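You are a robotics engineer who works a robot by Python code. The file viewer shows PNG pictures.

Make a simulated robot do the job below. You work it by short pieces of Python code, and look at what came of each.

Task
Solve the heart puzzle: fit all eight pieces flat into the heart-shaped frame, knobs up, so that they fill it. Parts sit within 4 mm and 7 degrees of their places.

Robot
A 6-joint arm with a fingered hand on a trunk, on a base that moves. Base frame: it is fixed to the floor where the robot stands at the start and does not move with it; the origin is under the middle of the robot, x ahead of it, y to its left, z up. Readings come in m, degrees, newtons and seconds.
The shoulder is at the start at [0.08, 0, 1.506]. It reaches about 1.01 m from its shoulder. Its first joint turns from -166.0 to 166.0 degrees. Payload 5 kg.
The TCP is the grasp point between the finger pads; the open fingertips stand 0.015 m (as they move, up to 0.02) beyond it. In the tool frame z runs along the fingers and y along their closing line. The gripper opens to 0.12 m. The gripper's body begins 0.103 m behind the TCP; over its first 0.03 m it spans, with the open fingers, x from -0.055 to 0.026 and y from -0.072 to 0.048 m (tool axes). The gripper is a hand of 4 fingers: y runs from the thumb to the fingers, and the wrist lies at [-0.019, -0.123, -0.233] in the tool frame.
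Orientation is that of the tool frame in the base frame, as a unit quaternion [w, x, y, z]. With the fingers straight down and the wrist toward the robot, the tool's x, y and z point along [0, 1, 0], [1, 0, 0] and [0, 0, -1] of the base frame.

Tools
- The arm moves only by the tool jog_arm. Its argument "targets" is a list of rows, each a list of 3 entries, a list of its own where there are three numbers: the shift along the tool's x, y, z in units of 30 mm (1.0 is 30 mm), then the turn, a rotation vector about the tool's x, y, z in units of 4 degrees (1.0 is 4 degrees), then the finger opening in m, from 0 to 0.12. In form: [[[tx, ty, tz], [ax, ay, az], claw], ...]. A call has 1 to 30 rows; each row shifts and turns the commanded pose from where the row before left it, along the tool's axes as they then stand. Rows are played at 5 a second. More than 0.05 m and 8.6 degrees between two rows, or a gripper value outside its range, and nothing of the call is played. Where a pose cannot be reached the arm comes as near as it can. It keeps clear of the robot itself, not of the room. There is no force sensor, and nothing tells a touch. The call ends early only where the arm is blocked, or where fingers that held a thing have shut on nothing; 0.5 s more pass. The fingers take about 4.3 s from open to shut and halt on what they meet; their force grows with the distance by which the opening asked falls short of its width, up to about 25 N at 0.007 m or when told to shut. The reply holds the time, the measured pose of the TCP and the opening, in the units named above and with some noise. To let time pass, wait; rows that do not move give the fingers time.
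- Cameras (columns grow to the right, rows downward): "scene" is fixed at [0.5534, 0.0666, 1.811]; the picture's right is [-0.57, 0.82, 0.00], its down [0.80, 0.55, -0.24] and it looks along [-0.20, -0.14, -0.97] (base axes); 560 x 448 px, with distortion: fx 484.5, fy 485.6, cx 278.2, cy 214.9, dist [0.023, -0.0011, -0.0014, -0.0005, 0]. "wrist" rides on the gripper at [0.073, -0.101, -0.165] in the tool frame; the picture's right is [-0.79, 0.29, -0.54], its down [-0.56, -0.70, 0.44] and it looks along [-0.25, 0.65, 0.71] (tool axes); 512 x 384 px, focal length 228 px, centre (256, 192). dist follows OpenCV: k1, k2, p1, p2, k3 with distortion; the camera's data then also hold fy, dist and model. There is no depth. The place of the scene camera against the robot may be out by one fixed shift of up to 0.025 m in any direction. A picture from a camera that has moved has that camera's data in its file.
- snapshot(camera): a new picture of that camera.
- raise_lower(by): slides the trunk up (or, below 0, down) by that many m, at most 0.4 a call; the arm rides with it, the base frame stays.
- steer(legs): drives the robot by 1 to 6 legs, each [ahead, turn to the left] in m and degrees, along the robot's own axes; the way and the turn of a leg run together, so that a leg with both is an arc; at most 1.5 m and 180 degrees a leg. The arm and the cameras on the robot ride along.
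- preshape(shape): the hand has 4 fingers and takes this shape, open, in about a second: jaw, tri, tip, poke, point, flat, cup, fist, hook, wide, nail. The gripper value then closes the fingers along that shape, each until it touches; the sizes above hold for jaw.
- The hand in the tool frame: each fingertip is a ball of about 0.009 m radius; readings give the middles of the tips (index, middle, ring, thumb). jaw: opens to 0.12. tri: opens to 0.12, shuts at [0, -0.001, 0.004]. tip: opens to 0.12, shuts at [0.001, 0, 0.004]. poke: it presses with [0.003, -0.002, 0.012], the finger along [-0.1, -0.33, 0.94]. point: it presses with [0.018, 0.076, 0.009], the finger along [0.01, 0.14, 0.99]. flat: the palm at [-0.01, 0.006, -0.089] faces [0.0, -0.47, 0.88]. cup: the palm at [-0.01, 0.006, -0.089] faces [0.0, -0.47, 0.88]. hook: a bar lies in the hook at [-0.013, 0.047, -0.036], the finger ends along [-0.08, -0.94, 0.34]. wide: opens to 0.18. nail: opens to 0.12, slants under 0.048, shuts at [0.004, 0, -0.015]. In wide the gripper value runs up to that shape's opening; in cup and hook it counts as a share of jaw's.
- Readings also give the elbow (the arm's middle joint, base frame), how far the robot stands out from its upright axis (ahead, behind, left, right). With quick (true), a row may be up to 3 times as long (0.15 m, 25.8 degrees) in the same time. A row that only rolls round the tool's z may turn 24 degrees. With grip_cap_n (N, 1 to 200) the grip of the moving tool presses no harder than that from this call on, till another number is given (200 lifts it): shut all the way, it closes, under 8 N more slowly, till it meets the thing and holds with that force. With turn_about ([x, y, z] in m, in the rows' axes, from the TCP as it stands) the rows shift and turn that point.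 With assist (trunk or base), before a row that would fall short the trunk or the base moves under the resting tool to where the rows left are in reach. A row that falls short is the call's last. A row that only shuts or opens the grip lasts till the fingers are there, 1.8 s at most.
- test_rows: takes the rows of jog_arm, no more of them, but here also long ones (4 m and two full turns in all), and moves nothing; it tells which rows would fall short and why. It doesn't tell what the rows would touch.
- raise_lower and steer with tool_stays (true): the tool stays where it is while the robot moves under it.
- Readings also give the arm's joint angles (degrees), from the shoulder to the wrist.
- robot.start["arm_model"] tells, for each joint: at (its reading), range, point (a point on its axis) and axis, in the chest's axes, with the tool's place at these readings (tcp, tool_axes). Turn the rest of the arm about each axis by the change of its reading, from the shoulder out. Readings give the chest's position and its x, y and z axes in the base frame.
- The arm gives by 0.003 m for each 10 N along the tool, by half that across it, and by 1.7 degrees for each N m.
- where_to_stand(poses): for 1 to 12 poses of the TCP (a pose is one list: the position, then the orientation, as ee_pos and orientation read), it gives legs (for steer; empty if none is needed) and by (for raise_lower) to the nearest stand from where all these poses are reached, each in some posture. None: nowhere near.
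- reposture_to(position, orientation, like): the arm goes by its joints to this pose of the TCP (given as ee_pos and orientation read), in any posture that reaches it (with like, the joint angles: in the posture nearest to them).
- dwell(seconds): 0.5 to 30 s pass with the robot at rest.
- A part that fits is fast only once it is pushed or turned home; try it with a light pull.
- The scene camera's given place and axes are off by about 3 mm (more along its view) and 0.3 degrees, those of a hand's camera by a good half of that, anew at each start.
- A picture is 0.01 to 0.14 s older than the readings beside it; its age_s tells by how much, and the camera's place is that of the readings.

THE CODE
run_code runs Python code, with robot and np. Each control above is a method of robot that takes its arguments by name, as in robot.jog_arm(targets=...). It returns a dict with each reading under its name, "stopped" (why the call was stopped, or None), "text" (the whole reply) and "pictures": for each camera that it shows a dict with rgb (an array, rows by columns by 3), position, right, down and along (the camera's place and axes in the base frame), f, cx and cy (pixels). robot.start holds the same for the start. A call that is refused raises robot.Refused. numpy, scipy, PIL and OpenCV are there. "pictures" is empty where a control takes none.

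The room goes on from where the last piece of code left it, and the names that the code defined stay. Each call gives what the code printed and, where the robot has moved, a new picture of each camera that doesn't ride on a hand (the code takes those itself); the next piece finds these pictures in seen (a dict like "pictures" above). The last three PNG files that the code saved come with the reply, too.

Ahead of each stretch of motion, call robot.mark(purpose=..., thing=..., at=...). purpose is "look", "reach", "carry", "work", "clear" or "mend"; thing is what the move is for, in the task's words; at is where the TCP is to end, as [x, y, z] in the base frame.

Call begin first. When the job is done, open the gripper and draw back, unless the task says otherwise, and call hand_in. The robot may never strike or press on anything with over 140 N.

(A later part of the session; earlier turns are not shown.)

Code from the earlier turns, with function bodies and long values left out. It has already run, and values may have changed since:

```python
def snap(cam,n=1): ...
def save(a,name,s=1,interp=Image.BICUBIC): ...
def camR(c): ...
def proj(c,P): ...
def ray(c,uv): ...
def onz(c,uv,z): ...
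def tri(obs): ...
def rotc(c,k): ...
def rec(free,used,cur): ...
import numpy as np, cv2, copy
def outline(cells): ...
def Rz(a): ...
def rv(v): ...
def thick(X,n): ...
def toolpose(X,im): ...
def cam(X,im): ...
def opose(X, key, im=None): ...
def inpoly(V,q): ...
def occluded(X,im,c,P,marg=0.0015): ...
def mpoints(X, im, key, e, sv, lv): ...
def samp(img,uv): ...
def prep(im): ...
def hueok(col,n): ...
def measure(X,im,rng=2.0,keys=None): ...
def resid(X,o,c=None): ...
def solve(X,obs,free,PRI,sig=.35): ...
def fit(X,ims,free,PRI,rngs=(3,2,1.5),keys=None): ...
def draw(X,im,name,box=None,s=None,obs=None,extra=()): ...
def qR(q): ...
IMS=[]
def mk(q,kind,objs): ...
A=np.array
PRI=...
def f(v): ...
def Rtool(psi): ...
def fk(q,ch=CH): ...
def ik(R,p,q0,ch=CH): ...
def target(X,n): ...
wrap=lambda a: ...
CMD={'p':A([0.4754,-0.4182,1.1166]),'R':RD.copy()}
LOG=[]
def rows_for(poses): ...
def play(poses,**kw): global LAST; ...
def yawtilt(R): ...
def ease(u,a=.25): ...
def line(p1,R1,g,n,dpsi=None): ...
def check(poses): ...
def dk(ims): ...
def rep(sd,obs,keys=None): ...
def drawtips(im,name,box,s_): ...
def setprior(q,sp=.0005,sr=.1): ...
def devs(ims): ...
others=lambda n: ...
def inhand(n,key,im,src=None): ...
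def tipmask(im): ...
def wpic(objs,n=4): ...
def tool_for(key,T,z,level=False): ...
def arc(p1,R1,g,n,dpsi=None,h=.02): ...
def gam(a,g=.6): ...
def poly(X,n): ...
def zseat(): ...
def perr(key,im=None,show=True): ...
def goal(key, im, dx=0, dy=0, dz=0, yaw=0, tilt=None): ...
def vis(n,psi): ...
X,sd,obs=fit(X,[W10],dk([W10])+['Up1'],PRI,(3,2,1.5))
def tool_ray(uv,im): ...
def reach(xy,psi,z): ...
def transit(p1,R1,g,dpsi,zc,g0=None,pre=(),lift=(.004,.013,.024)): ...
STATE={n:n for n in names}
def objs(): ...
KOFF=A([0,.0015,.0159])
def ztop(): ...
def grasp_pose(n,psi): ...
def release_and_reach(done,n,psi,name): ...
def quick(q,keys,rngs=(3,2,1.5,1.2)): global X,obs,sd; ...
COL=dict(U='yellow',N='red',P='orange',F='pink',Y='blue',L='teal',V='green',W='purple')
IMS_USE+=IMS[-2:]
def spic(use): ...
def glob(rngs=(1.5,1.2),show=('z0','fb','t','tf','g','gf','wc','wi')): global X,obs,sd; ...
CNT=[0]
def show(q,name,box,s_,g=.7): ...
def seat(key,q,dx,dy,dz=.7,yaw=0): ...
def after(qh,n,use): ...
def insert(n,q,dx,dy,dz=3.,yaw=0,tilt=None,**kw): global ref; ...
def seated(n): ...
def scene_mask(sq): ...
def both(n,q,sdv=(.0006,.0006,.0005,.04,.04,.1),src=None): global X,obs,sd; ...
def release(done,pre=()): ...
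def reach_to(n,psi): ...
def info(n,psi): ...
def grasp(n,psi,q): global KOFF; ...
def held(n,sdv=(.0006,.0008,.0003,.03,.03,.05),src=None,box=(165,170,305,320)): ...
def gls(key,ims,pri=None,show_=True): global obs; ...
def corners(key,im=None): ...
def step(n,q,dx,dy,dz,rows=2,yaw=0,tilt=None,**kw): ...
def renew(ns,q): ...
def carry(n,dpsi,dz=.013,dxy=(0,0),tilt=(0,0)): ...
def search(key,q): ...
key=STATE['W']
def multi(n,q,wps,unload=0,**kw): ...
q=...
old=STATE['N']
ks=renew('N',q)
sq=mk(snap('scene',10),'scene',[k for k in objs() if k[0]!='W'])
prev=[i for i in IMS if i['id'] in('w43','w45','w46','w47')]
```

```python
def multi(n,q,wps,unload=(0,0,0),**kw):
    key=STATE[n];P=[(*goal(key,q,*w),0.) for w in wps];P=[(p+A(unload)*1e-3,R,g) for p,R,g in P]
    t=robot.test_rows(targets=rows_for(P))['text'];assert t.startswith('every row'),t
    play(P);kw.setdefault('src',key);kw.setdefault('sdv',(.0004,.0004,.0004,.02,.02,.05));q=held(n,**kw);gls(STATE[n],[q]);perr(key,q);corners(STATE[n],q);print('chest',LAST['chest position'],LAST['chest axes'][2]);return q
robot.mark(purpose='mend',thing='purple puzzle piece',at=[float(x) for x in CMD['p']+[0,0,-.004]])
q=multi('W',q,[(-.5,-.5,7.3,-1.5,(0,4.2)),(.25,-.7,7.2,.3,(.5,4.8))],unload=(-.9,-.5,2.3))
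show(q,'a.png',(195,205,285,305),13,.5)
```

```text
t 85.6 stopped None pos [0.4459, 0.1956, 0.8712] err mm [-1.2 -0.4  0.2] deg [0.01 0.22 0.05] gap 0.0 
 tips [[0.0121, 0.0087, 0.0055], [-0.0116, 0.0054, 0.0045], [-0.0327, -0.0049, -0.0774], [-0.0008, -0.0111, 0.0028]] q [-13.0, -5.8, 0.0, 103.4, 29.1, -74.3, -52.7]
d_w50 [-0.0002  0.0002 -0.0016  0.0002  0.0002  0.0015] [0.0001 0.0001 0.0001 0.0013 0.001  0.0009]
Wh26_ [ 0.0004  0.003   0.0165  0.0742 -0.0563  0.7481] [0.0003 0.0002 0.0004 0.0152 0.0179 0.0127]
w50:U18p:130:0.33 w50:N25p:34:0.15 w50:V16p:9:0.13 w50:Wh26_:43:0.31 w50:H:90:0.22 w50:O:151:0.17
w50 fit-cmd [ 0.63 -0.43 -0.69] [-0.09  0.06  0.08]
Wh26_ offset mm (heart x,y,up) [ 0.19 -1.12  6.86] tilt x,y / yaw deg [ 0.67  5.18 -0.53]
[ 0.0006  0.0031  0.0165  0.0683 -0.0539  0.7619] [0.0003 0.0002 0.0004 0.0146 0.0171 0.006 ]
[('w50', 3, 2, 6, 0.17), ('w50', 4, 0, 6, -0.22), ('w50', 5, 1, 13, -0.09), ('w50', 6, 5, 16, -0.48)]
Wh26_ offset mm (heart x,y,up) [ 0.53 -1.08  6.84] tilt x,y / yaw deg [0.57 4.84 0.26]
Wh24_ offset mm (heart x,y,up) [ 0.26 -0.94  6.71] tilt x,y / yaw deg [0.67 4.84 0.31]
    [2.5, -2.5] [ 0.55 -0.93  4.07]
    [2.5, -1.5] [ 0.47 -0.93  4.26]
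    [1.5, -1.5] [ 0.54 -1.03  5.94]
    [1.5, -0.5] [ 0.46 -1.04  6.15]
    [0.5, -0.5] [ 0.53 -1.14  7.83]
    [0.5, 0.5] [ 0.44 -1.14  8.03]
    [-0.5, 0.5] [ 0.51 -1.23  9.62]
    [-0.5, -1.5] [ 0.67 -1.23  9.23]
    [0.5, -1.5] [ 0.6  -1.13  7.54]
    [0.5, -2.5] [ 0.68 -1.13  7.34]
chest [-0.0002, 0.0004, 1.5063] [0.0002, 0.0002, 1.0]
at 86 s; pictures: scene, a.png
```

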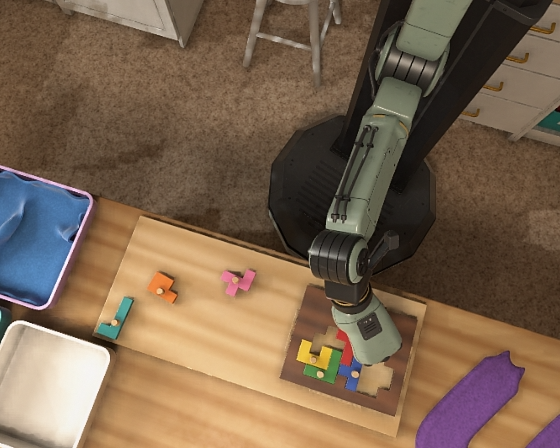

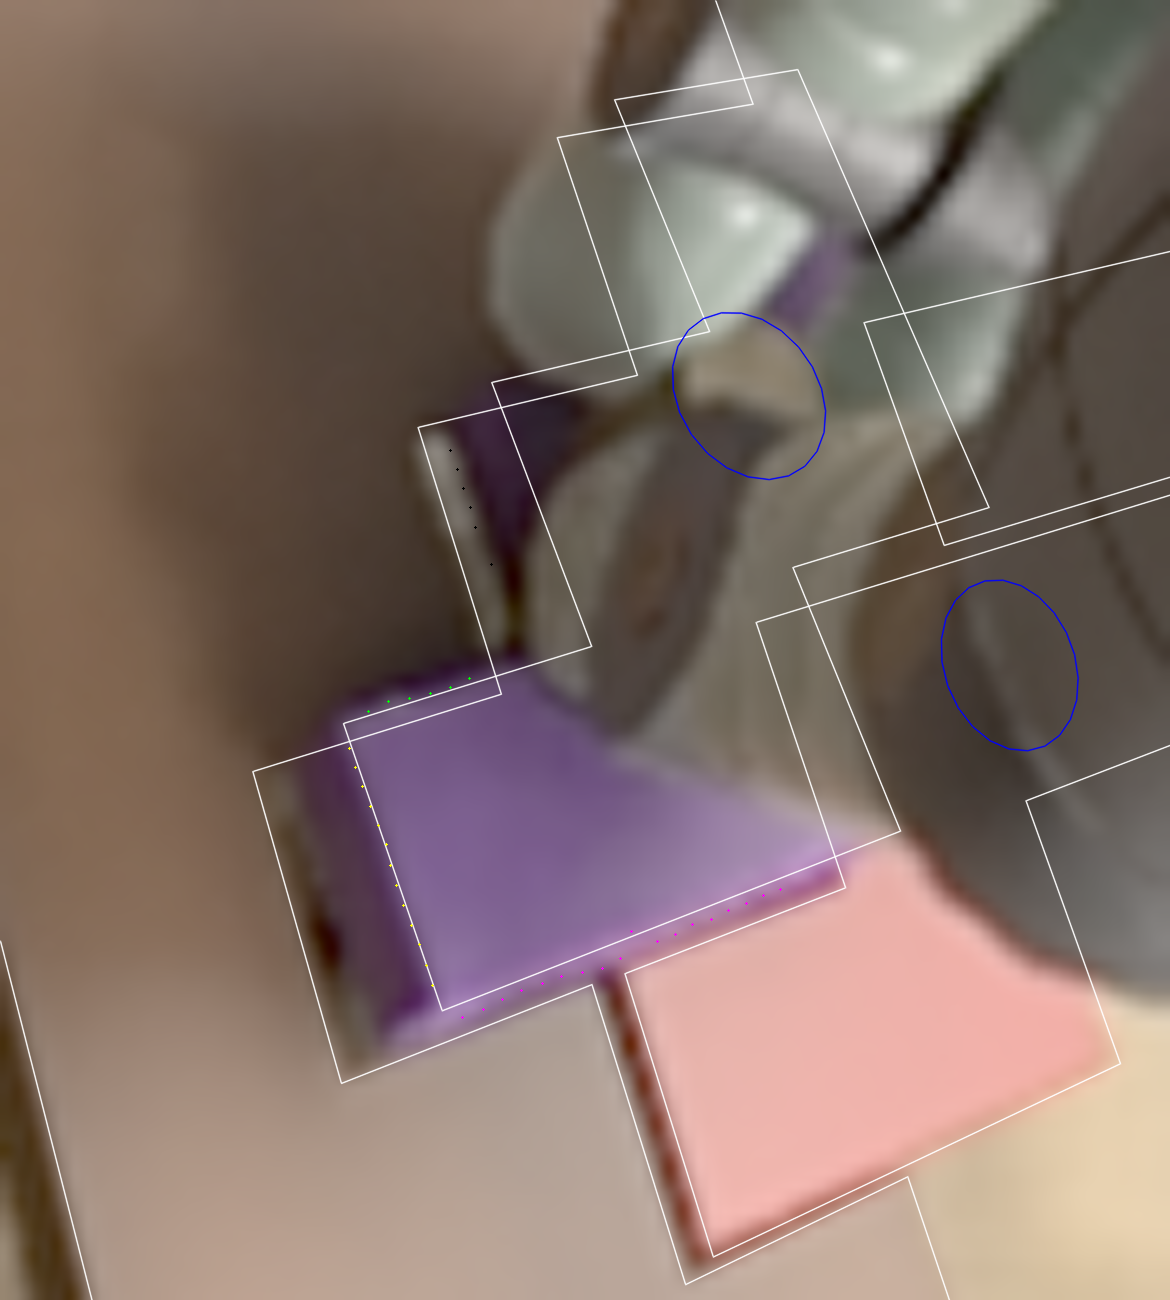

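```python
q=multi('W',q,[(.35,-.8,6.2,.26,(.5,4.6)),(.3,-.8,5.,.26,(.4,4.)),(.3,-.8,3.7,.2,(.3,3.))])
show(q,'a.png',(195,205,285,305),13,.5)
```

```text
t 86.6 stopped None pos [0.4469, 0.1951, 0.8669] err mm [-0.1  0.2 -0.9] deg [ 0.18 -0.06 -0.03] gap 0.0 
 tips [[0.0121, 0.0087, 0.0055], [-0.0116, 0.0054, 0.0045], [-0.0327, -0.0049, -0.0774], [-0.0008, -0.0111, 0.0028]] q [-11.6, -6.1, 0.0, 102.5, 31.6, -73.5, -54.4]
d_w51 [-0.0008 -0.0002 -0.0012 -0.0008 -0.0023  0.002 ] [0.0001 0.0001 0.0001 0.0013 0.001  0.0009]
Wh27_ [ 0.0005  0.0029  0.0165  0.0727 -0.054   0.7584] [0.0003 0.0002 0.0004 0.0171 0.0179 0.0131]
w51:U18p:128:0.36 w51:N25p:32:0.20 w51:V16p:10:0.17 w51:Wh27_:50:0.34 w51:H:89:0.28 w51:O:150:0.12
w51 fit-cmd [ 0.34 -0.23 -0.89] [-0.01 -0.24  0.04]
Wh27_ offset mm (heart x,y,up) [ 0.35 -0.6   3.5 ] tilt x,y / yaw deg [ 0.16  3.2  -0.05]
[ 0.0007  0.0029  0.0165  0.0664 -0.0468  0.7709] [0.0003 0.0002 0.0004 0.0165 0.0172 0.006 ]
[('w51', 4, 0, 6, -0.13), ('w51', 5, 1, 13, 0.03), ('w51', 5, 2, 10, -0.18), ('w51', 6, 5, 17, -0.47)]
Wh27_ offset mm (heart x,y,up) [ 0.68 -0.45  3.44] tilt x,y / yaw deg [0.23 2.66 0.67]
Wh26_ offset mm (heart x,y,up) [ 0.57 -0.72  3.51] tilt x,y / yaw deg [-0.01  3.02  0.15]
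    [2.5, -2.5] [ 0.99 -0.1   1.96]
    [2.5, -1.5] [ 0.77 -0.1   2.04]
    [1.5, -1.5] [ 0.79 -0.34  2.96]
    [1.5, -0.5] [ 0.56 -0.34  3.05]
    [0.5, -0.5] [ 0.58 -0.57  3.97]
    [0.5, 0.5] [ 0.35 -0.57  4.06]
    [-0.5, 0.5] [ 0.38 -0.8   4.93]
    [-0.5, -1.5] [ 0.82 -0.79  4.77]
    [0.5, -1.5] [ 0.8  -0.56  3.84]
    [0.5, -2.5] [ 1.03 -0.56  3.76]
chest [-0.0003, 0.0001, 1.5063] [0.0001, 0.0, 1.0]
at 87 s; pictures: scene, a.png
```

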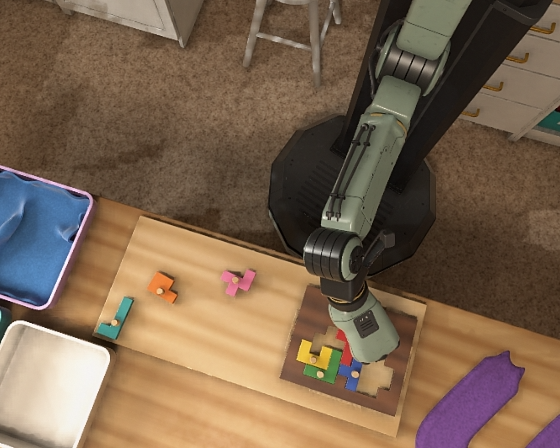

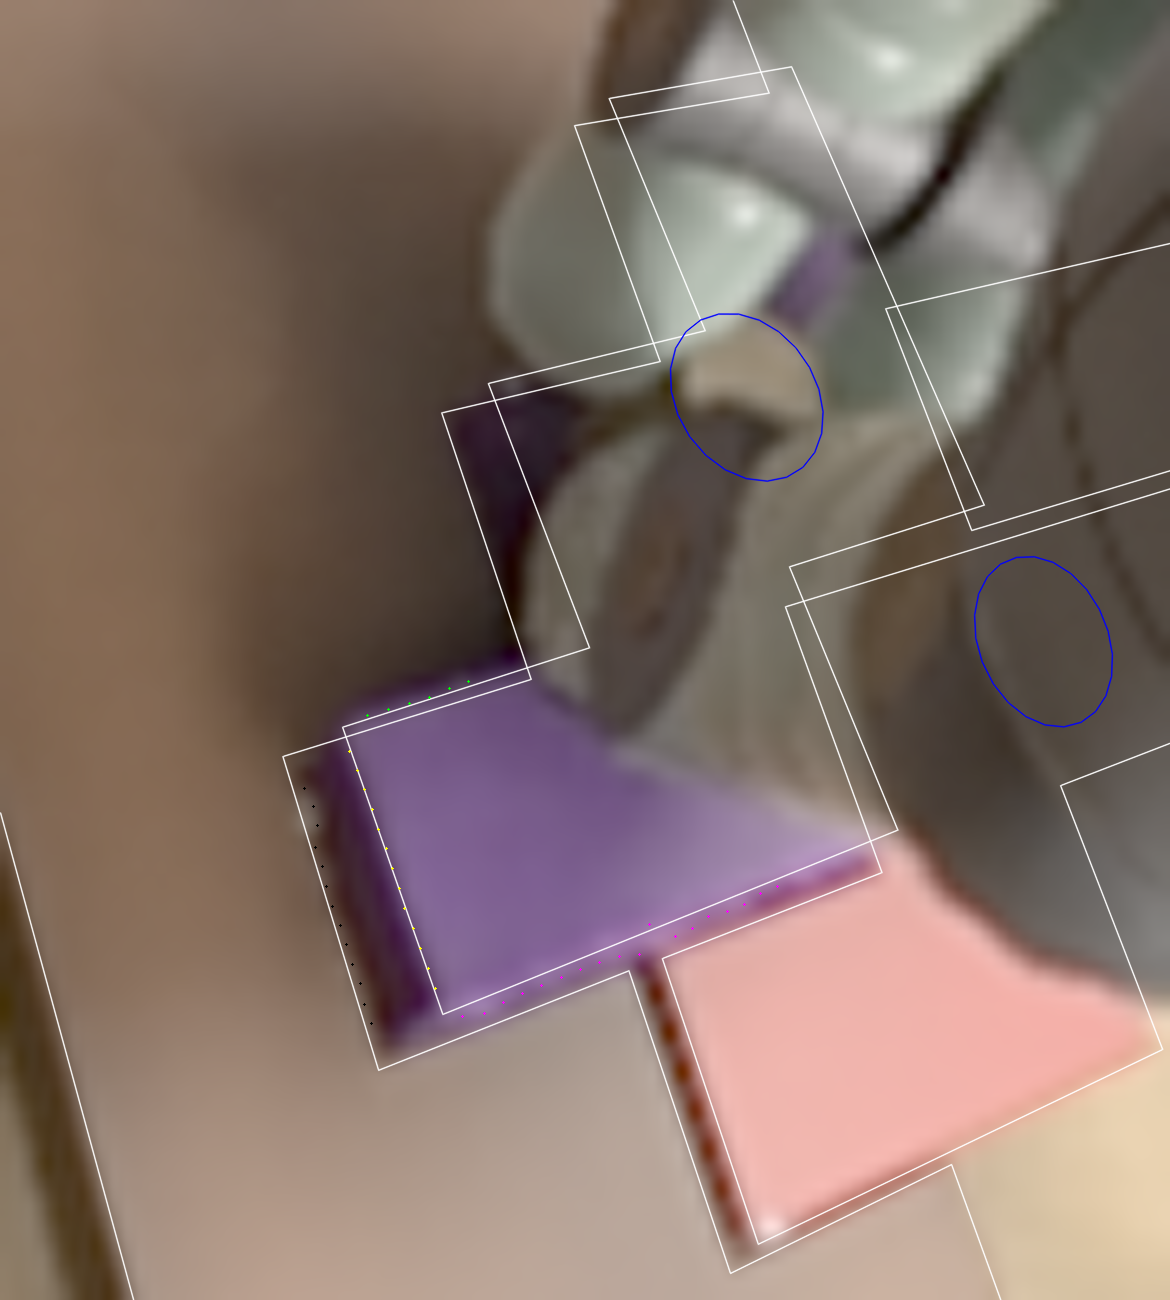

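```python
key=STATE['W']
q=release('W',[(*goal(key,q,.6,.2,2.2,.5,(.1,1.6)),0.),(*goal(key,q,.6,.4,.9,.4,(0,.5)),0.)])
```

```text
t 87.2 stopped None pos [0.4462, 0.1931, 0.8652] err mm [-0.2 -0.5  0. ] deg [-0.07  0.05 -0.48] gap 0.0 
 tips [[0.0121, 0.0087, 0.0055], [-0.0116, 0.0054, 0.0045], [-0.0327, -0.0049, -0.0774], [-0.0008, -0.0111, 0.0028]] q [-10.0, -6.4, 0.0, 101.6, 34.1, -72.9, -55.8]
t 88.7 stopped None pos [0.4463, 0.1932, 0.8653] err mm [-0.1 -0.4  0.1] deg [-0.07  0.05 -0.48] gap 0.0129 
 tips [[0.0116, 0.0157, 0.0059], [-0.0116, 0.0147, 0.0035], [-0.0328, -0.0076, -0.0656], [0.0005, -0.0157, 0.0024]] q [-10.0, -6.4, 0.0, 101.6, 34.1, -72.9, -55.8]
d_w52 [-0.0005 -0.0002 -0.0006  0.0007 -0.0003  0.0006] [0.0002 0.0001 0.0001 0.0013 0.001  0.001 ]
Wp [0.4478 0.1962 3.4394] [0.0003 0.0003 0.013 ]
w52:U18p:105:0.35 w52:N25p:14:0.18 w52:V16p:7:0.10 w52:Wp:45:0.27 w52:H:67:0.21 w52:O:154:0.10
w52 fit-cmd [ 0.55 -0.75 -0.62] [-0.14 -0.21 -0.25]
Wp offset mm (heart x,y,up) [0.18 0.14 0.  ] tilt x,y / yaw deg [ 0.    0.   -0.01]
at 89 s; pictures: scene, a.png
```

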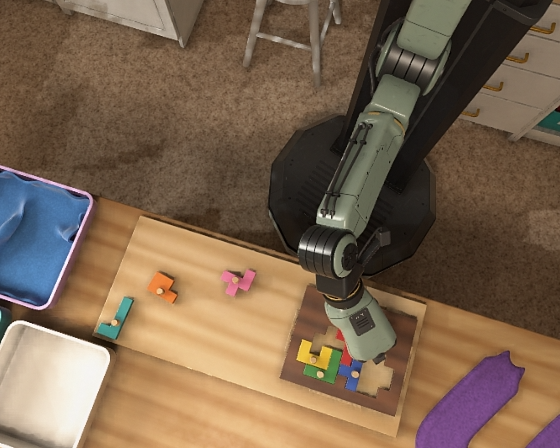

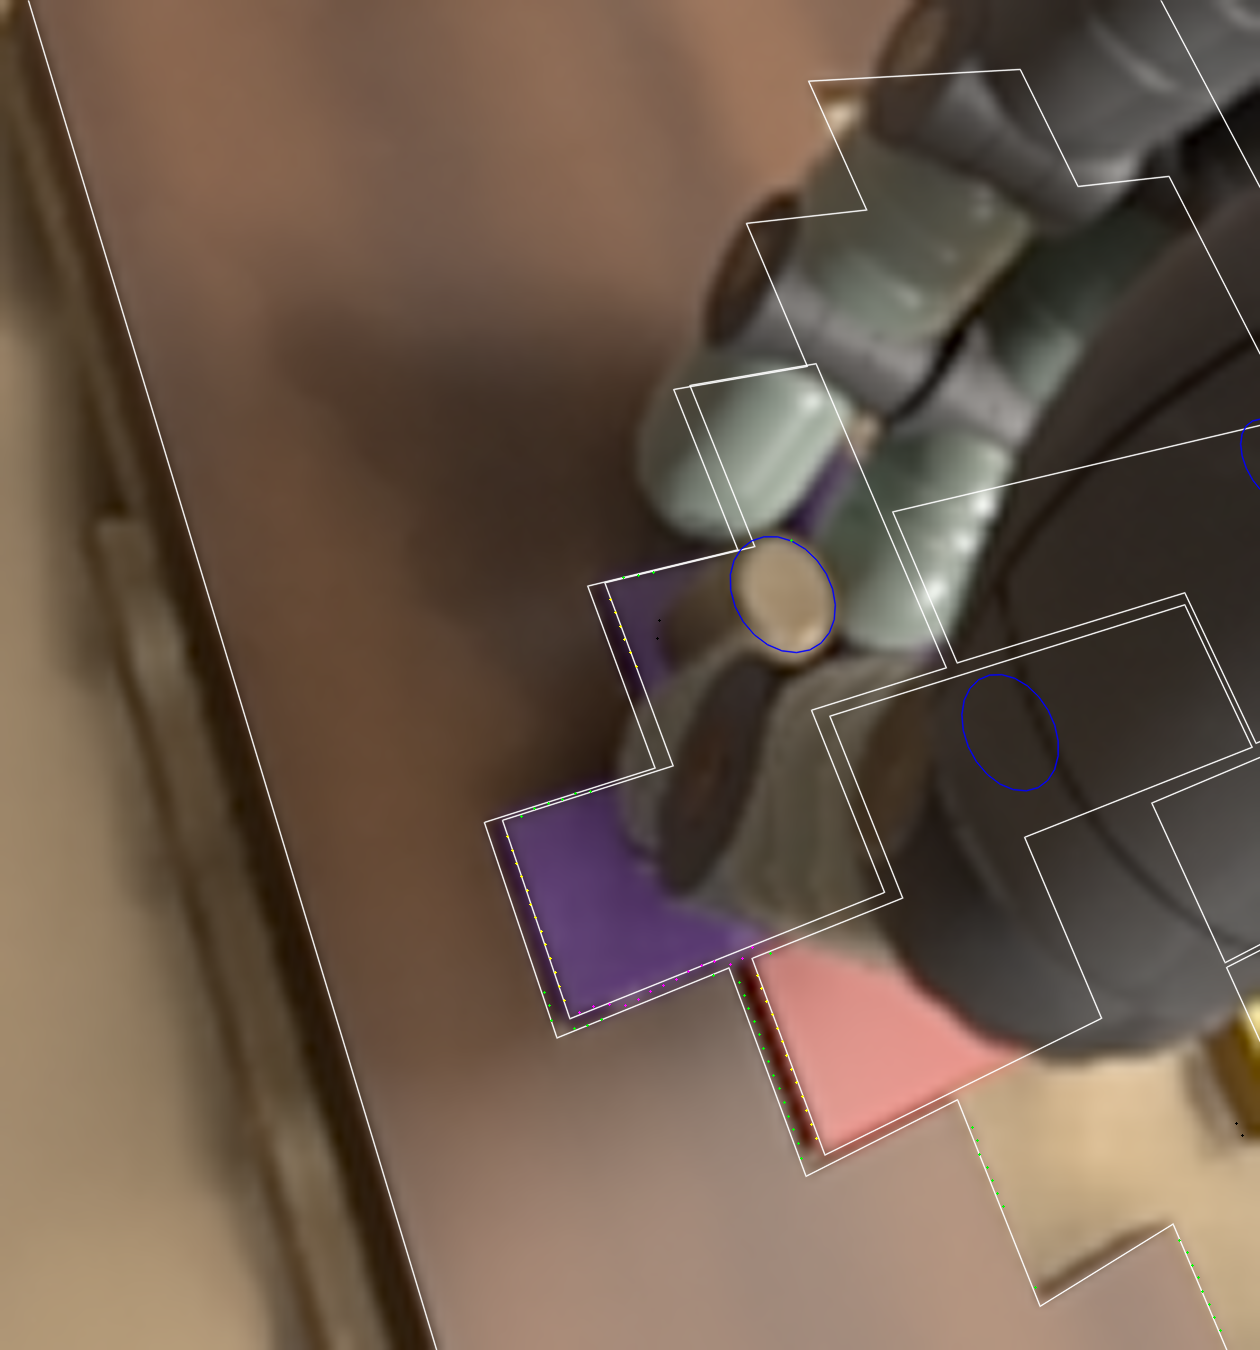

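```python
qh=reach_to('L',-78)
```

```text
t 94.2 stopped None pos [0.7, -0.2015, 0.8823] err mm [-2.5 -1.9  1.3] deg [-0.2  -0.25 -0.18] gap 0.0237 
 tips [[0.0109, 0.021, 0.0046], [-0.0114, 0.0211, 0.0042], [-0.033, -0.0076, -0.0651], [-0.0006, -0.0213, 0.0026]] q [8.3, 31.6, 0.0, 54.0, -36.0, -74.2, 76.5]
d_w53 [-0.0016  0.0009  0.001  -0.0008 -0.     -0.0006] [0.0003 0.0002 0.0004 0.0017 0.0017 0.0016]
L [ 0.7023 -0.2014  1.8257] [0.0003 0.0003 0.0116]
w53:P:75:0.19 w53:L:90:0.46
w53 fit-cmd [-1.29 -2.04  0.94] [-0.17 -0.25 -0.18]
{'z0': [832.67], 'fb': [5.59], 't': [8.77], 'tf': [6.7], 'g': [0.56], 'gf': [0.26], 'wc': [-0.54, -1.4, 1.38, 0.53, -1.61, 1.04], 'wi': [-1.76, -0.66, 4.99, 0.02]}
U18p offset mm (heart x,y,up) [0.18 0.34 0.  ] tilt x,y / yaw deg [0.   0.   0.04]
N25p offset mm (heart x,y,up) [-0.42 -0.74  0.  ] tilt x,y / yaw deg [ 0.    0.   -0.56]
Y15p offset mm (heart x,y,up) [ 0.33 -0.55  0.  ] tilt x,y / yaw deg [ 0.    0.   -0.38]
V16p offset mm (heart x,y,up) [-0.17  0.15  0.  ] tilt x,y / yaw deg [0.   0.   0.39]
Wp offset mm (heart x,y,up) [0.2  0.13 0.  ] tilt x,y / yaw deg [ 0.   0.  -0.1]
L [ 0.7028 -0.2008  1.8107] [0.0002 0.0002 0.0014]
w53:P:75:0.19 w53:L:91:0.57 s54:U18p:81:0.26 s54:N25p:70:0.34 s54:P:3:0.46 s54:F:43:0.34 s54:Y15p:76:0.39 s54:V16p:69:0.31 s54:Wp:62:0.33 s54:H:96:0.31 s54:O:246:0.30
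w53 fit-cmd [-1.13 -1.89  0.97] [-0.15 -0.22 -0.11]
at 94 s; pictures: scene, a.png, b.png
```

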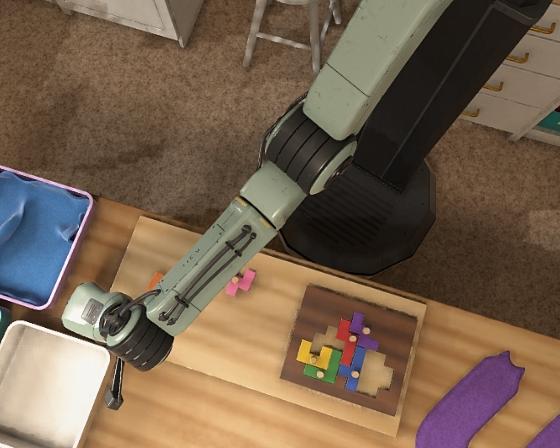

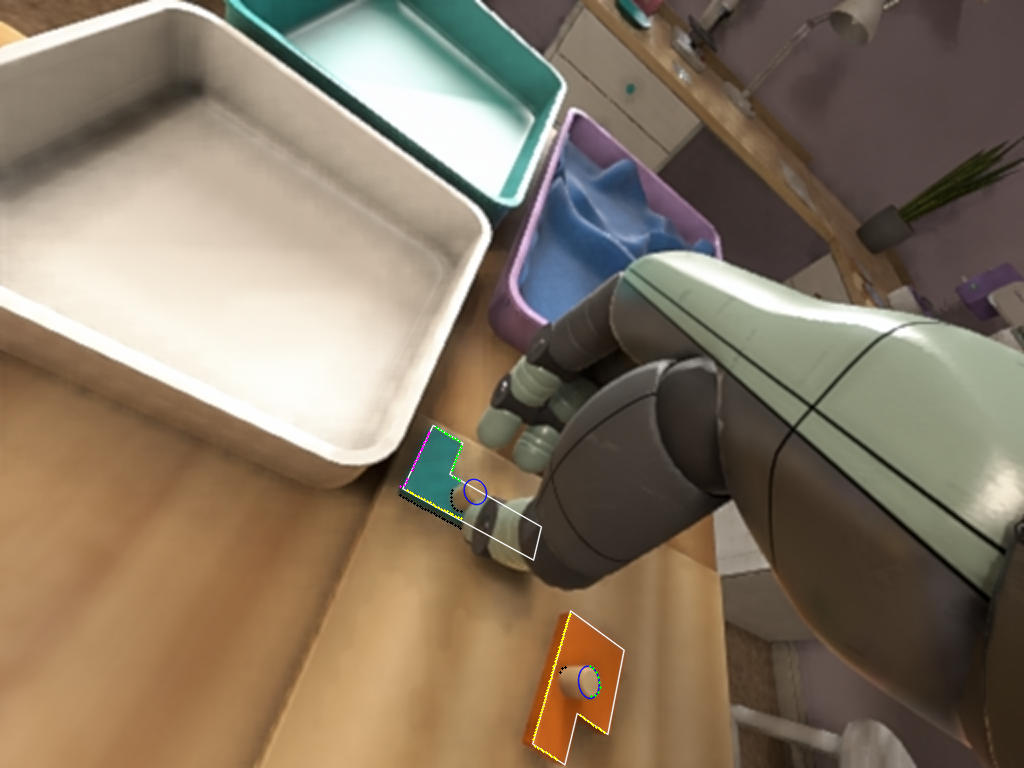

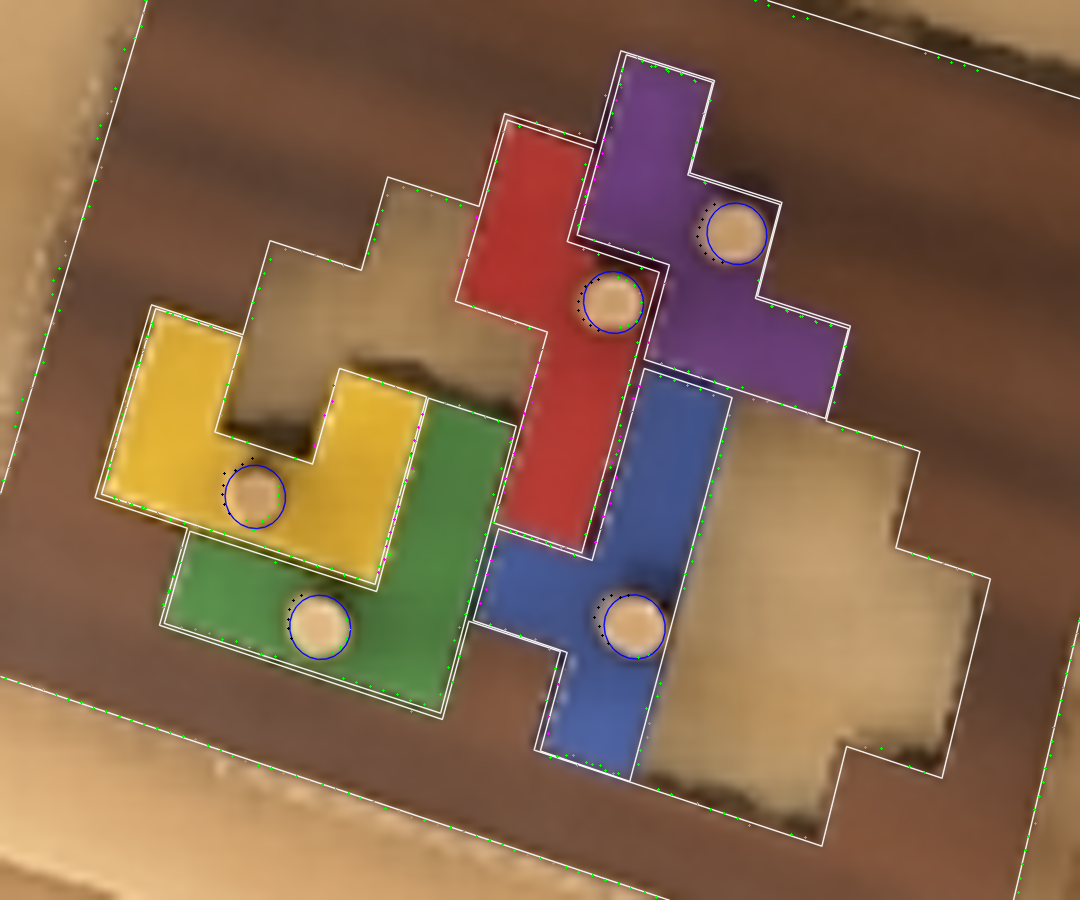

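```python
def grasp(n,psi,q):
    global KOFF
    KOFF=X['Uh1'][:3]+[.0001,.0010,-.0004];pg,R1=grasp_pose(n,psi);off=(toolpose(X,q)[1]-CMD['p'])*.75+A([.0001,-.0008,.0025])*.25
    P=line(pg-off,R1,.02,4);play(P+[(P[-1][0],R1,.02),(P[-1][0],R1,0.),(P[-1][0],R1,0.)],grip_cap_n=6)
    X[n+'b']=X[n].copy();STATE[n]=n+'b';q=wpic(objs(),6);IMS_USE.append(q);quick(q,[n+'b']);glob()
    print('moved on closing',((X[n+'b']-X[n])*[1e3,1e3,57.3]).round(2));inhand(n,n+'h',q,n+'b');print('in hand',X[n+'h'],'U was',X['Uh1'],LAST['chest position'])
    show(q,'a.png',(165,170,305,320),9);return q
qg=grasp('L',-78,qh)
```

```text
t 97.1 stopped None pos [0.7023, -0.1992, 0.8567] err mm [-0.9 -2.1  1.1] deg [-0.19 -0.37  0.05] gap 0.0022 
 tips [[0.0105, 0.0079, 0.0051], [-0.0112, 0.0087, 0.0043], [-0.0332, -0.0077, -0.073], [0.0013, -0.0127, 0.0032]] q [8.0, 33.0, 0.0, 47.1, -37.2, -69.9, 80.2]
d_w55 [-0.0007 -0.0006 -0.0002  0.0006 -0.0006  0.0005] [0.0003 0.0002 0.0004 0.0017 0.0017 0.0016]
Lb [ 0.7027 -0.2002  1.8255] [0.0003 0.0004 0.013 ]
w55:P:72:0.20 w55:Lb:61:0.23
w55 fit-cmd [-0.84 -1.29  1.88] [-0.24 -0.32  0.01]
{'z0': [832.6], 'fb': [5.6], 't': [8.79], 'tf': [6.73], 'g': [0.56], 'gf': [0.26], 'wc': [-0.55, -1.42, 1.38, 0.51, -1.66, 1.06], 'wi': [-1.7, -0.55, 5.07, 0.06]}
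U18p offset mm (heart x,y,up) [0.19 0.34 0.  ] tilt x,y / yaw deg [0.   0.   0.04]
N25p offset mm (heart x,y,up) [-0.42 -0.75  0.  ] tilt x,y / yaw deg [ 0.    0.   -0.57]
Y15p offset mm (heart x,y,up) [ 0.31 -0.56  0.  ] tilt x,y / yaw deg [ 0.   0.  -0.4]
V16p offset mm (heart x,y,up) [-0.17  0.15  0.  ] tilt x,y / yaw deg [0.   0.   0.39]
Wp offset mm (heart x,y,up) [0.19 0.13 0.  ] tilt x,y / yaw deg [ 0.    0.   -0.11]
moved on closing [-0.11  0.66  0.82]
in hand [-0.0001  0.0017  0.016   0.      0.      1.6153] U was [-0.0001  0.0011  0.0159  0.0212 -0.0148  1.8586] [0.0004, 0.0012, 1.5052]
at 97 s; pictures: scene, a.png
```

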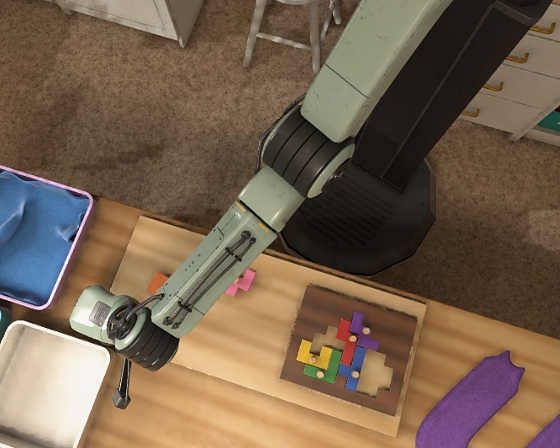

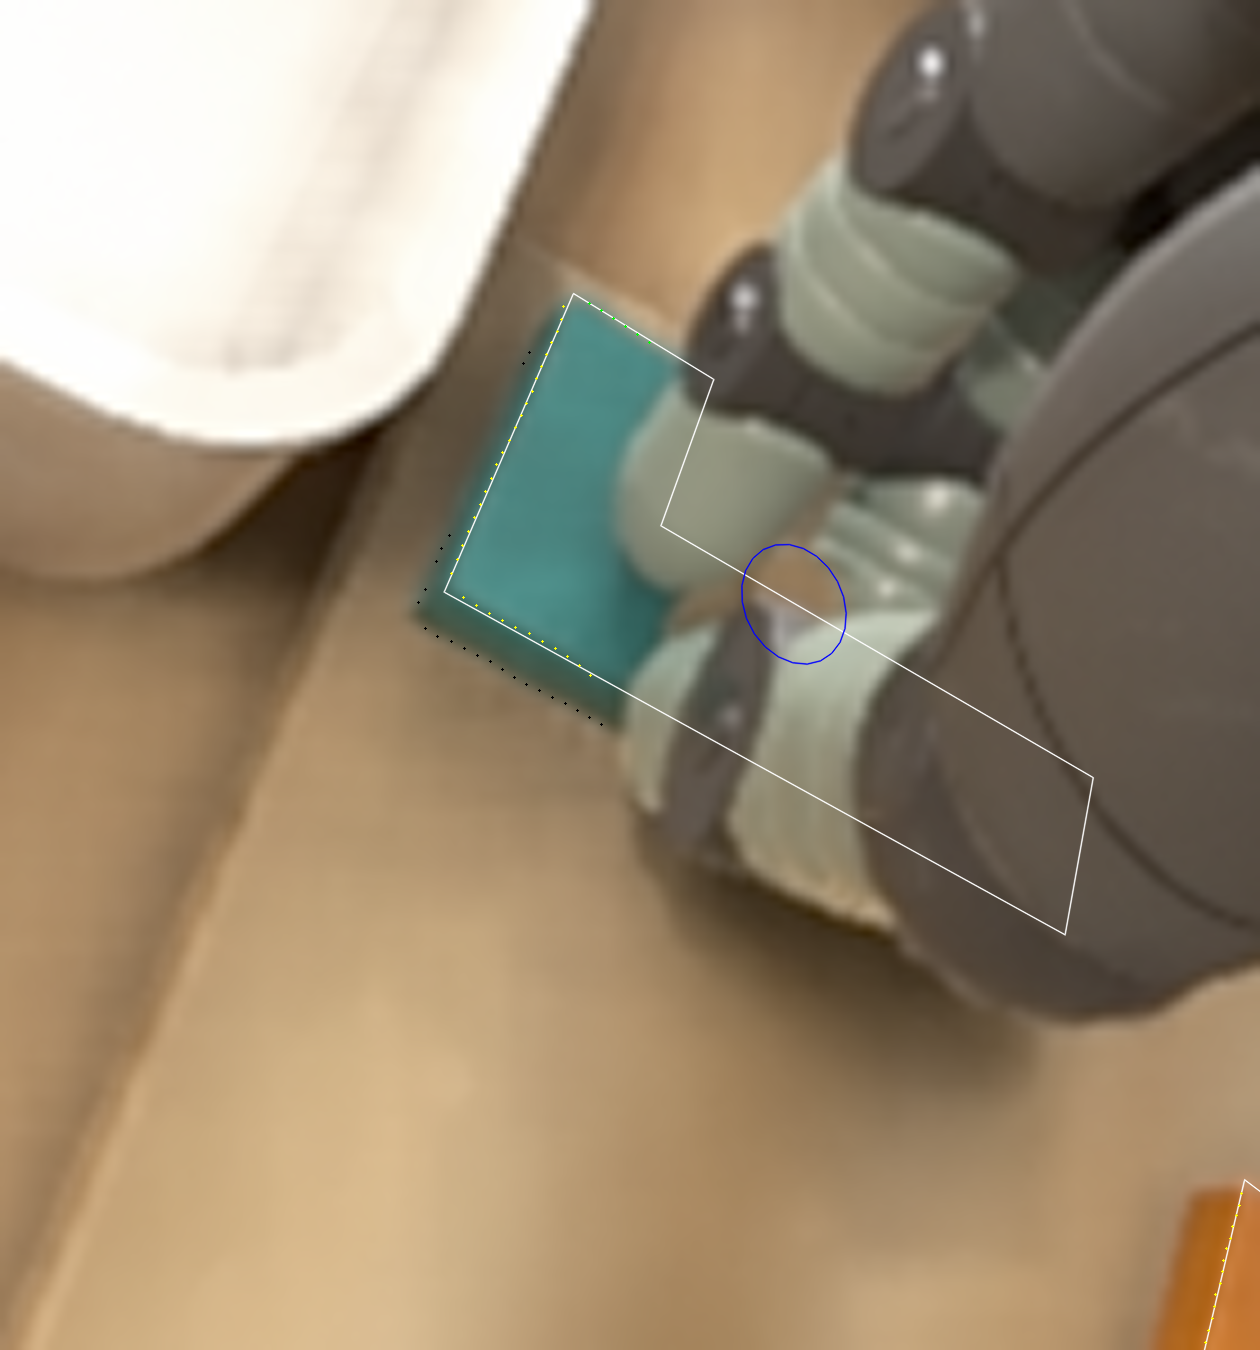

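```python
def transit2(p1,R1,dpsi,zc,lift=(.004,.016,.03)):
    p0=CMD['p'];dist=np.linalg.norm((p1-p0)[:2]);n=min(25,int(np.ceil(max(abs(dpsi)/8.3,dist/.04,5)/.8)));a0,t0=yawtilt(CMD['R']);a1,t1=yawtilt(R1);d=dpsi+wrap(a1-a0-dpsi)
    P=[(p0+[0,0,h],CMD['R'],0.) for h in lift];z1=p0[2]+lift[-1]
    for i in range(1,n+1):
        w=float(ease(i/n,min(.2,1-abs(d)/n/8.5)));z=zc+(z1-zc)*(1-min(i/3,1))**2-(.004 if i==n else 0)
        P.append((np.r_[(p0+(p1-p0)*w)[:2],z],Rtool(a0+d*w)@rv(t0+(t1-t0)*w),0.))
    return P+[(np.r_[p1[:2],.4*(zc-.004)+.6*p1[2]],R1,0.),(p1,R1,0.)]
def carry(n,dpsi,dz=.013,dxy=(0,0),tilt=(0,0),yaw=0):
    T=target(X,n);pe,R1=tool_for(n+'h',T,zseat());robot.mark(purpose='carry',thing=f'{COL[n]} puzzle piece',at=[float(x) for x in pe])
    RH=Rz(X['H'][2]);dR=rv(RH@np.radians([*tilt,yaw]));pb=np.r_[T[:2],zseat()-X['t'][0]]
    P=transit2(pb+dR@(pe-pb)+RH@[dxy[0],dxy[1],dz]+[-.0002,.0003,.0005],dR@R1,dpsi,pe[2]+.038)
    t=robot.test_rows(targets=rows_for(P))['text'];assert t.startswith('every row'),t
    play(P);CNT[0]+=1;key=f'{n}h{CNT[0]}_';X[key]=X[n+'h'].copy();PRI[key]=(X[key].copy(),A([.0005,.0006,.0003,.02,.02,.05]));STATE[n]=key
    q=wpic(objs(),8);search(key,q);quick(q,[key],(3,2,1.5,1.2));perr(key,q);show(q,'a.png',(165,170,305,320),9);draw(X,q,'c.png',s=2,obs=obs)
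    IMS_USE.append(q);gls(key,[q]);corners(key,q);print(LAST['chest position'],LAST['chest axes'][2]);return q
q=carry('L',183,dz=.014,dxy=(.0012,-.0005),tilt=(-2.5,-1.),yaw=.8)
```

```text
t 103.6 stopped None pos [0.4992, 0.2307, 0.877] err mm [ 0.3 -1.3 -0.5] deg [-0.23 -0.26 -0.03] gap 0.0005 
 tips [[0.0105, 0.0079, 0.0051], [-0.0107, 0.0083, 0.0054], [-0.0321, -0.0048, -0.0773], [0.0001, -0.0116, 0.0029]] q [-13.6, 13.4, 0.0, 81.5, 38.0, -92.9, -89.9]
search yaw 11.0 637
d_w56 [-0.001  -0.0009  0.0003 -0.0013  0.0019 -0.0007] [0.0001 0.     0.0001 0.001  0.0009 0.0005]
Lh28_ [-0.0003  0.0013  0.0161  0.0132 -0.0101  1.7805] [0.0002 0.0003 0.0003 0.0144 0.0163 0.0141]
w56:U18p:99:0.31 w56:N25p:188:0.38 w56:Y15p:111:0.27 w56:Lh28_:53:0.20 w56:V16p:122:0.45 w56:Wp:140:0.41 w56:H:94:0.37 w56:O:248:0.23
w56 fit-cmd [-0.34 -1.23  0.29] [-0.22 -0.13  0.07]
Lh28_ offset mm (heart x,y,up) [-0.31 -0.1  14.74] tilt x,y / yaw deg [-3.11  0.28 10.32]
[-0.0005  0.0014  0.0161  0.0205 -0.0064  1.7729] [0.0003 0.0003 0.0003 0.0126 0.0143 0.006 ]
[('w56', 0, 1, 23, -0.3), ('w56', 0, 2, 7, 0.32), ('w56', 1, 1, 4, 0.16), ('w56', 1, 2, 13, -0.09), ('w56', 5, 0, 9, 0.09)]
Lh28_ offset mm (heart x,y,up) [-0.44 -0.21 14.76] tilt x,y / yaw deg [-2.84  0.66  9.88]
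    [3.5, -2.5] [-5.93  4.35 12.87]
    [1.5, -2.5] [-5.35 -2.3  13.48]
    [1.5, -6.5] [ 8.19 -1.03 17.3 ]
    [2.5, -6.5] [ 7.9  2.2 17. ]
    [2.5, -3.5] [-2.39  1.23 14.1 ]
    [3.5, -3.5] [-2.69  4.65 13.79]
[0.0009, 0.0013, 1.5052] [0.0, 0.0, 1.0]
at 104 s; pictures: scene, a.png, c.png
```

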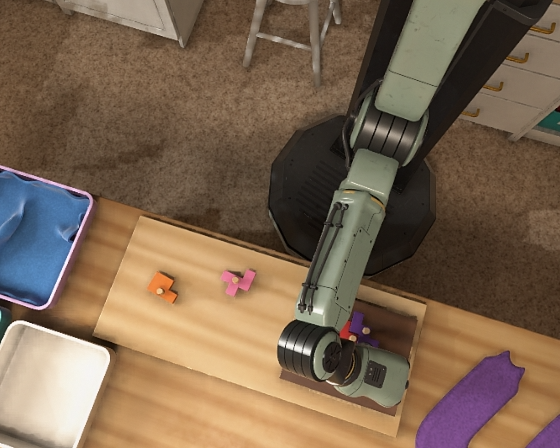

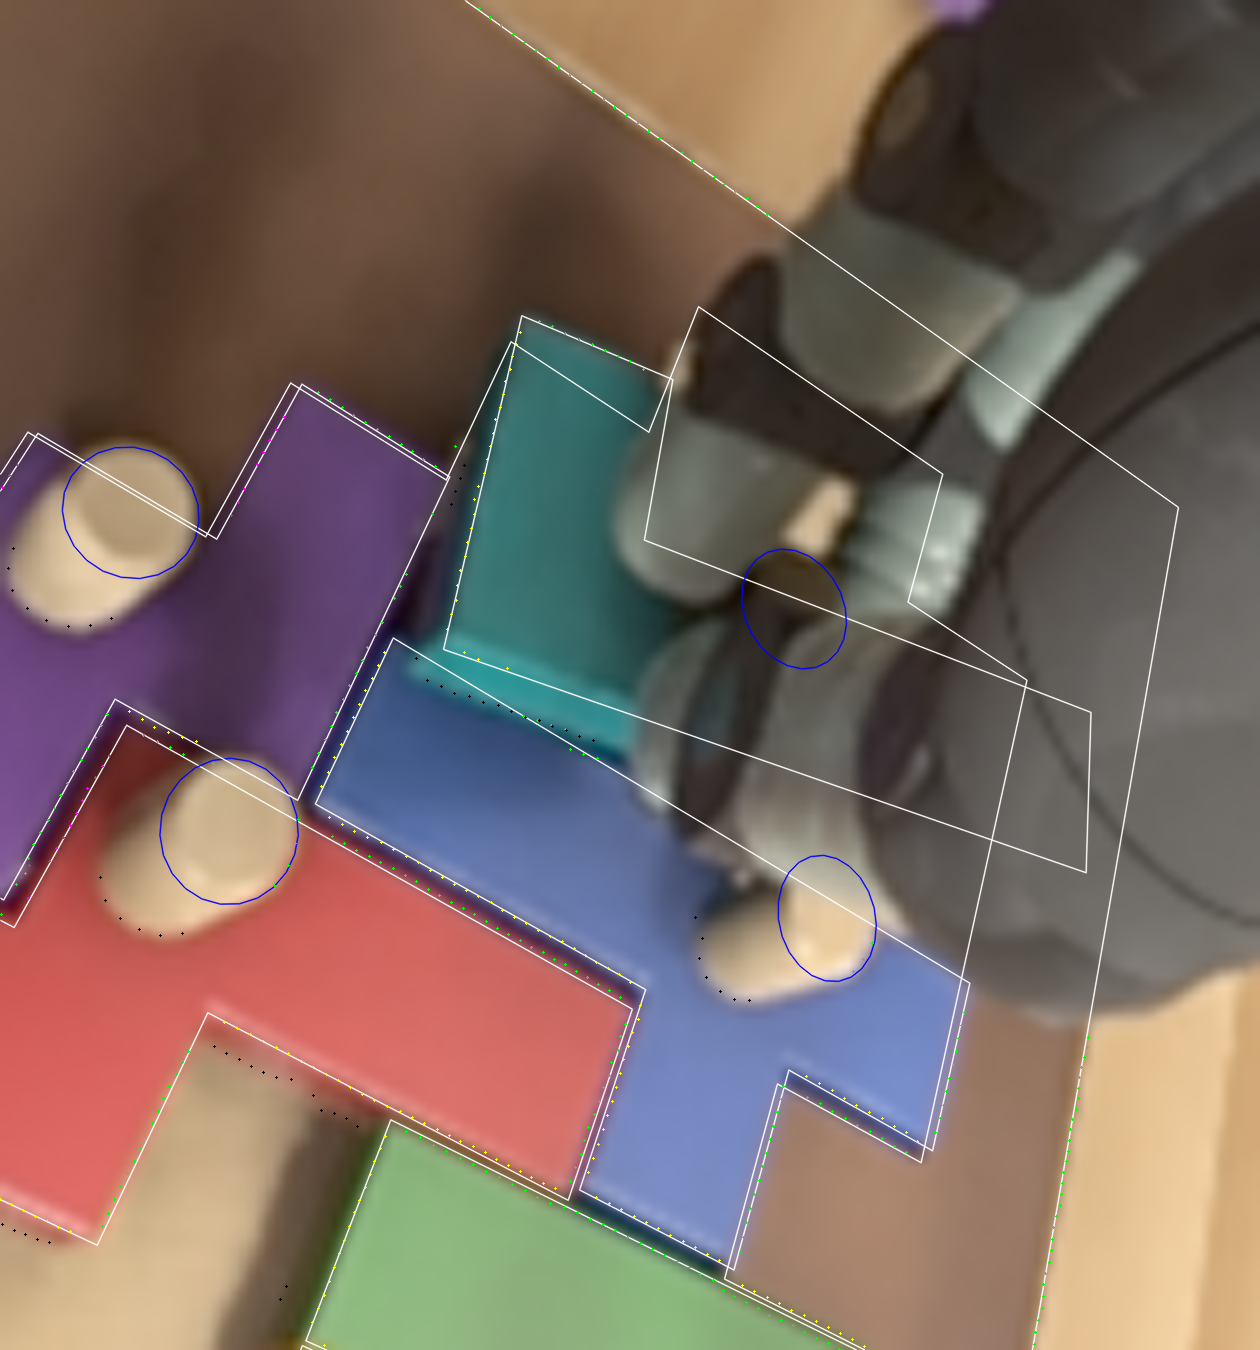

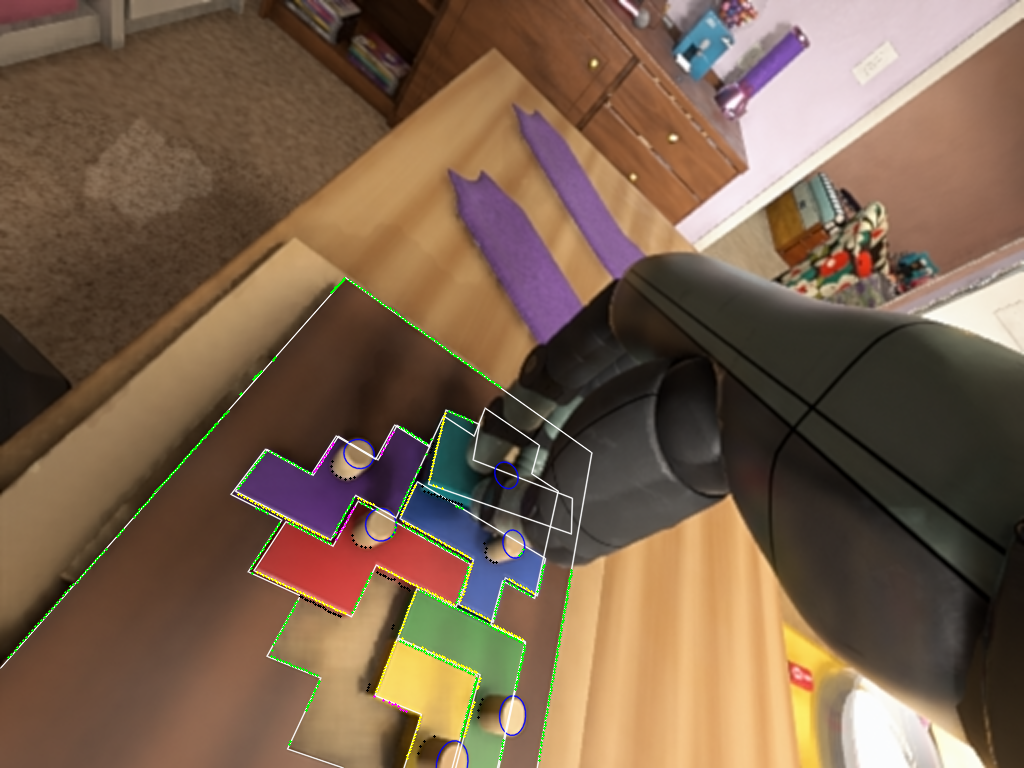

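```python
key=STATE['L'];xs=X[key].copy();glob();X[key]=xs;gls(key,[q]);X['Lh'][5]=X[key][5]
q=multi('L',q,[(.5,-.4,14,5.5,(-2.7,0)),(1.2,-.7,12.2,1,(-2.5,-1)),(1.2,-.7,11,1,(-2.5,-1))],src='Lh',sdv=(.0005,.0006,.0003,.02,.02,.05))
```

```text
{'z0': [832.63], 'fb': [5.6], 't': [8.81], 'tf': [6.72], 'g': [0.57], 'gf': [0.26], 'wc': [-0.51, -1.43, 1.31, 0.47, -1.54, 1.1], 'wi': [-1.56, -0.74, 4.86, 0.23]}
U18p offset mm (heart x,y,up) [0.15 0.34 0.  ] tilt x,y / yaw deg [0.   0.   0.04]
N25p offset mm (heart x,y,up) [-0.19 -0.34  0.  ] tilt x,y / yaw deg [ 0.    0.   -0.23]
Y15p offset mm (heart x,y,up) [ 0.49 -0.45  0.  ] tilt x,y / yaw deg [ 0.    0.   -0.09]
V16p offset mm (heart x,y,up) [-0.28  0.18  0.  ] tilt x,y / yaw deg [0.   0.   0.38]
Wp offset mm (heart x,y,up) [0.15 0.15 0.  ] tilt x,y / yaw deg [0.   0.   0.16]
[-0.0005  0.0014  0.0161  0.0193 -0.0058  1.7732] [0.0003 0.0003 0.0003 0.0127 0.0143 0.006 ]
[('w56', 0, 1, 23, -0.28), ('w56', 0, 2, 7, 0.3), ('w56', 1, 1, 3, 0.21), ('w56', 1, 2, 13, -0.1), ('w56', 5, 0, 9, 0.06)]
Lh28_ offset mm (heart x,y,up) [-0.25 -0.18 14.62] tilt x,y / yaw deg [-2.88  0.61  9.92]
t 104.9 stopped None pos [0.4999, 0.2318, 0.8734] err mm [ 0.9 -1.3 -0.4] deg [-0.    0.17 -0.26] gap 0.0005 
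 tips [[0.0105, 0.0079, 0.0051], [-0.0107, 0.0083, 0.0054], [-0.0335, -0.0063, -0.0765], [0.0001, -0.0116, 0.0029]] q [-12.7, 10.9, 0.0, 83.6, 39.1, -87.8, -83.1]
d_w57 [ 0.0002 -0.0007  0.0008  0.001   0.0005  0.0018] [0.     0.     0.0001 0.001  0.0008 0.0004]
Lh29_ [-0.0003  0.0014  0.0161  0.0154 -0.0062  1.7691] [0.0002 0.0003 0.0003 0.0135 0.0172 0.0138]
w57:U18p:98:0.17 w57:N25p:217:0.28 w57:Y15p:119:0.22 w57:Lh29_:54:0.16 w57:V16p:102:0.33 w57:Wp:164:0.33 w57:H:94:0.38 w57:O:327:0.14
w57 fit-cmd [ 0.29 -1.24 -0.2 ] [-0.05  0.07 -0.12]
Lh29_ offset mm (heart x,y,up) [ 1.07 -1.07 10.6 ] tilt x,y / yaw deg [-2.49 -1.27  0.51]
[-0.0004  0.0013  0.0161  0.0226  0.0013  1.7649] [0.0003 0.0003 0.0003 0.0126 0.0144 0.0063]
[('w57', 0, 1, 23, -0.11), ('w57', 0, 2, 1, 0.26), ('w57', 1, 1, 8, 0.03), ('w57', 1, 2, 13, -0.04), ('w57', 5, 0, 9, 0.12)]
Lh29_ offset mm (heart x,y,up) [ 0.88 -1.   10.59] tilt x,y / yaw deg [-1.98 -0.95  0.27]
Lh28_ offset mm (heart x,y,up) [ 0.96 -1.21 10.61] tilt x,y / yaw deg [-2.42 -1.05  0.74]
    [3.5, -2.5] [ 0.75 -0.87 10.06]
    [1.5, -2.5] [ 0.75 -1.07  9.41]
    [1.5, -6.5] [ 1.1  -1.02 12.14]
    [2.5, -6.5] [ 1.1  -0.92 12.45]
    [2.5, -3.5] [ 0.83 -0.96 10.38]
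    [3.5, -3.5] [ 0.83 -0.86 10.71]
chest [0.0008, 0.0012, 1.5051] [0.0, 0.0, 1.0]
at 105 s; pictures: scene, a.png
```

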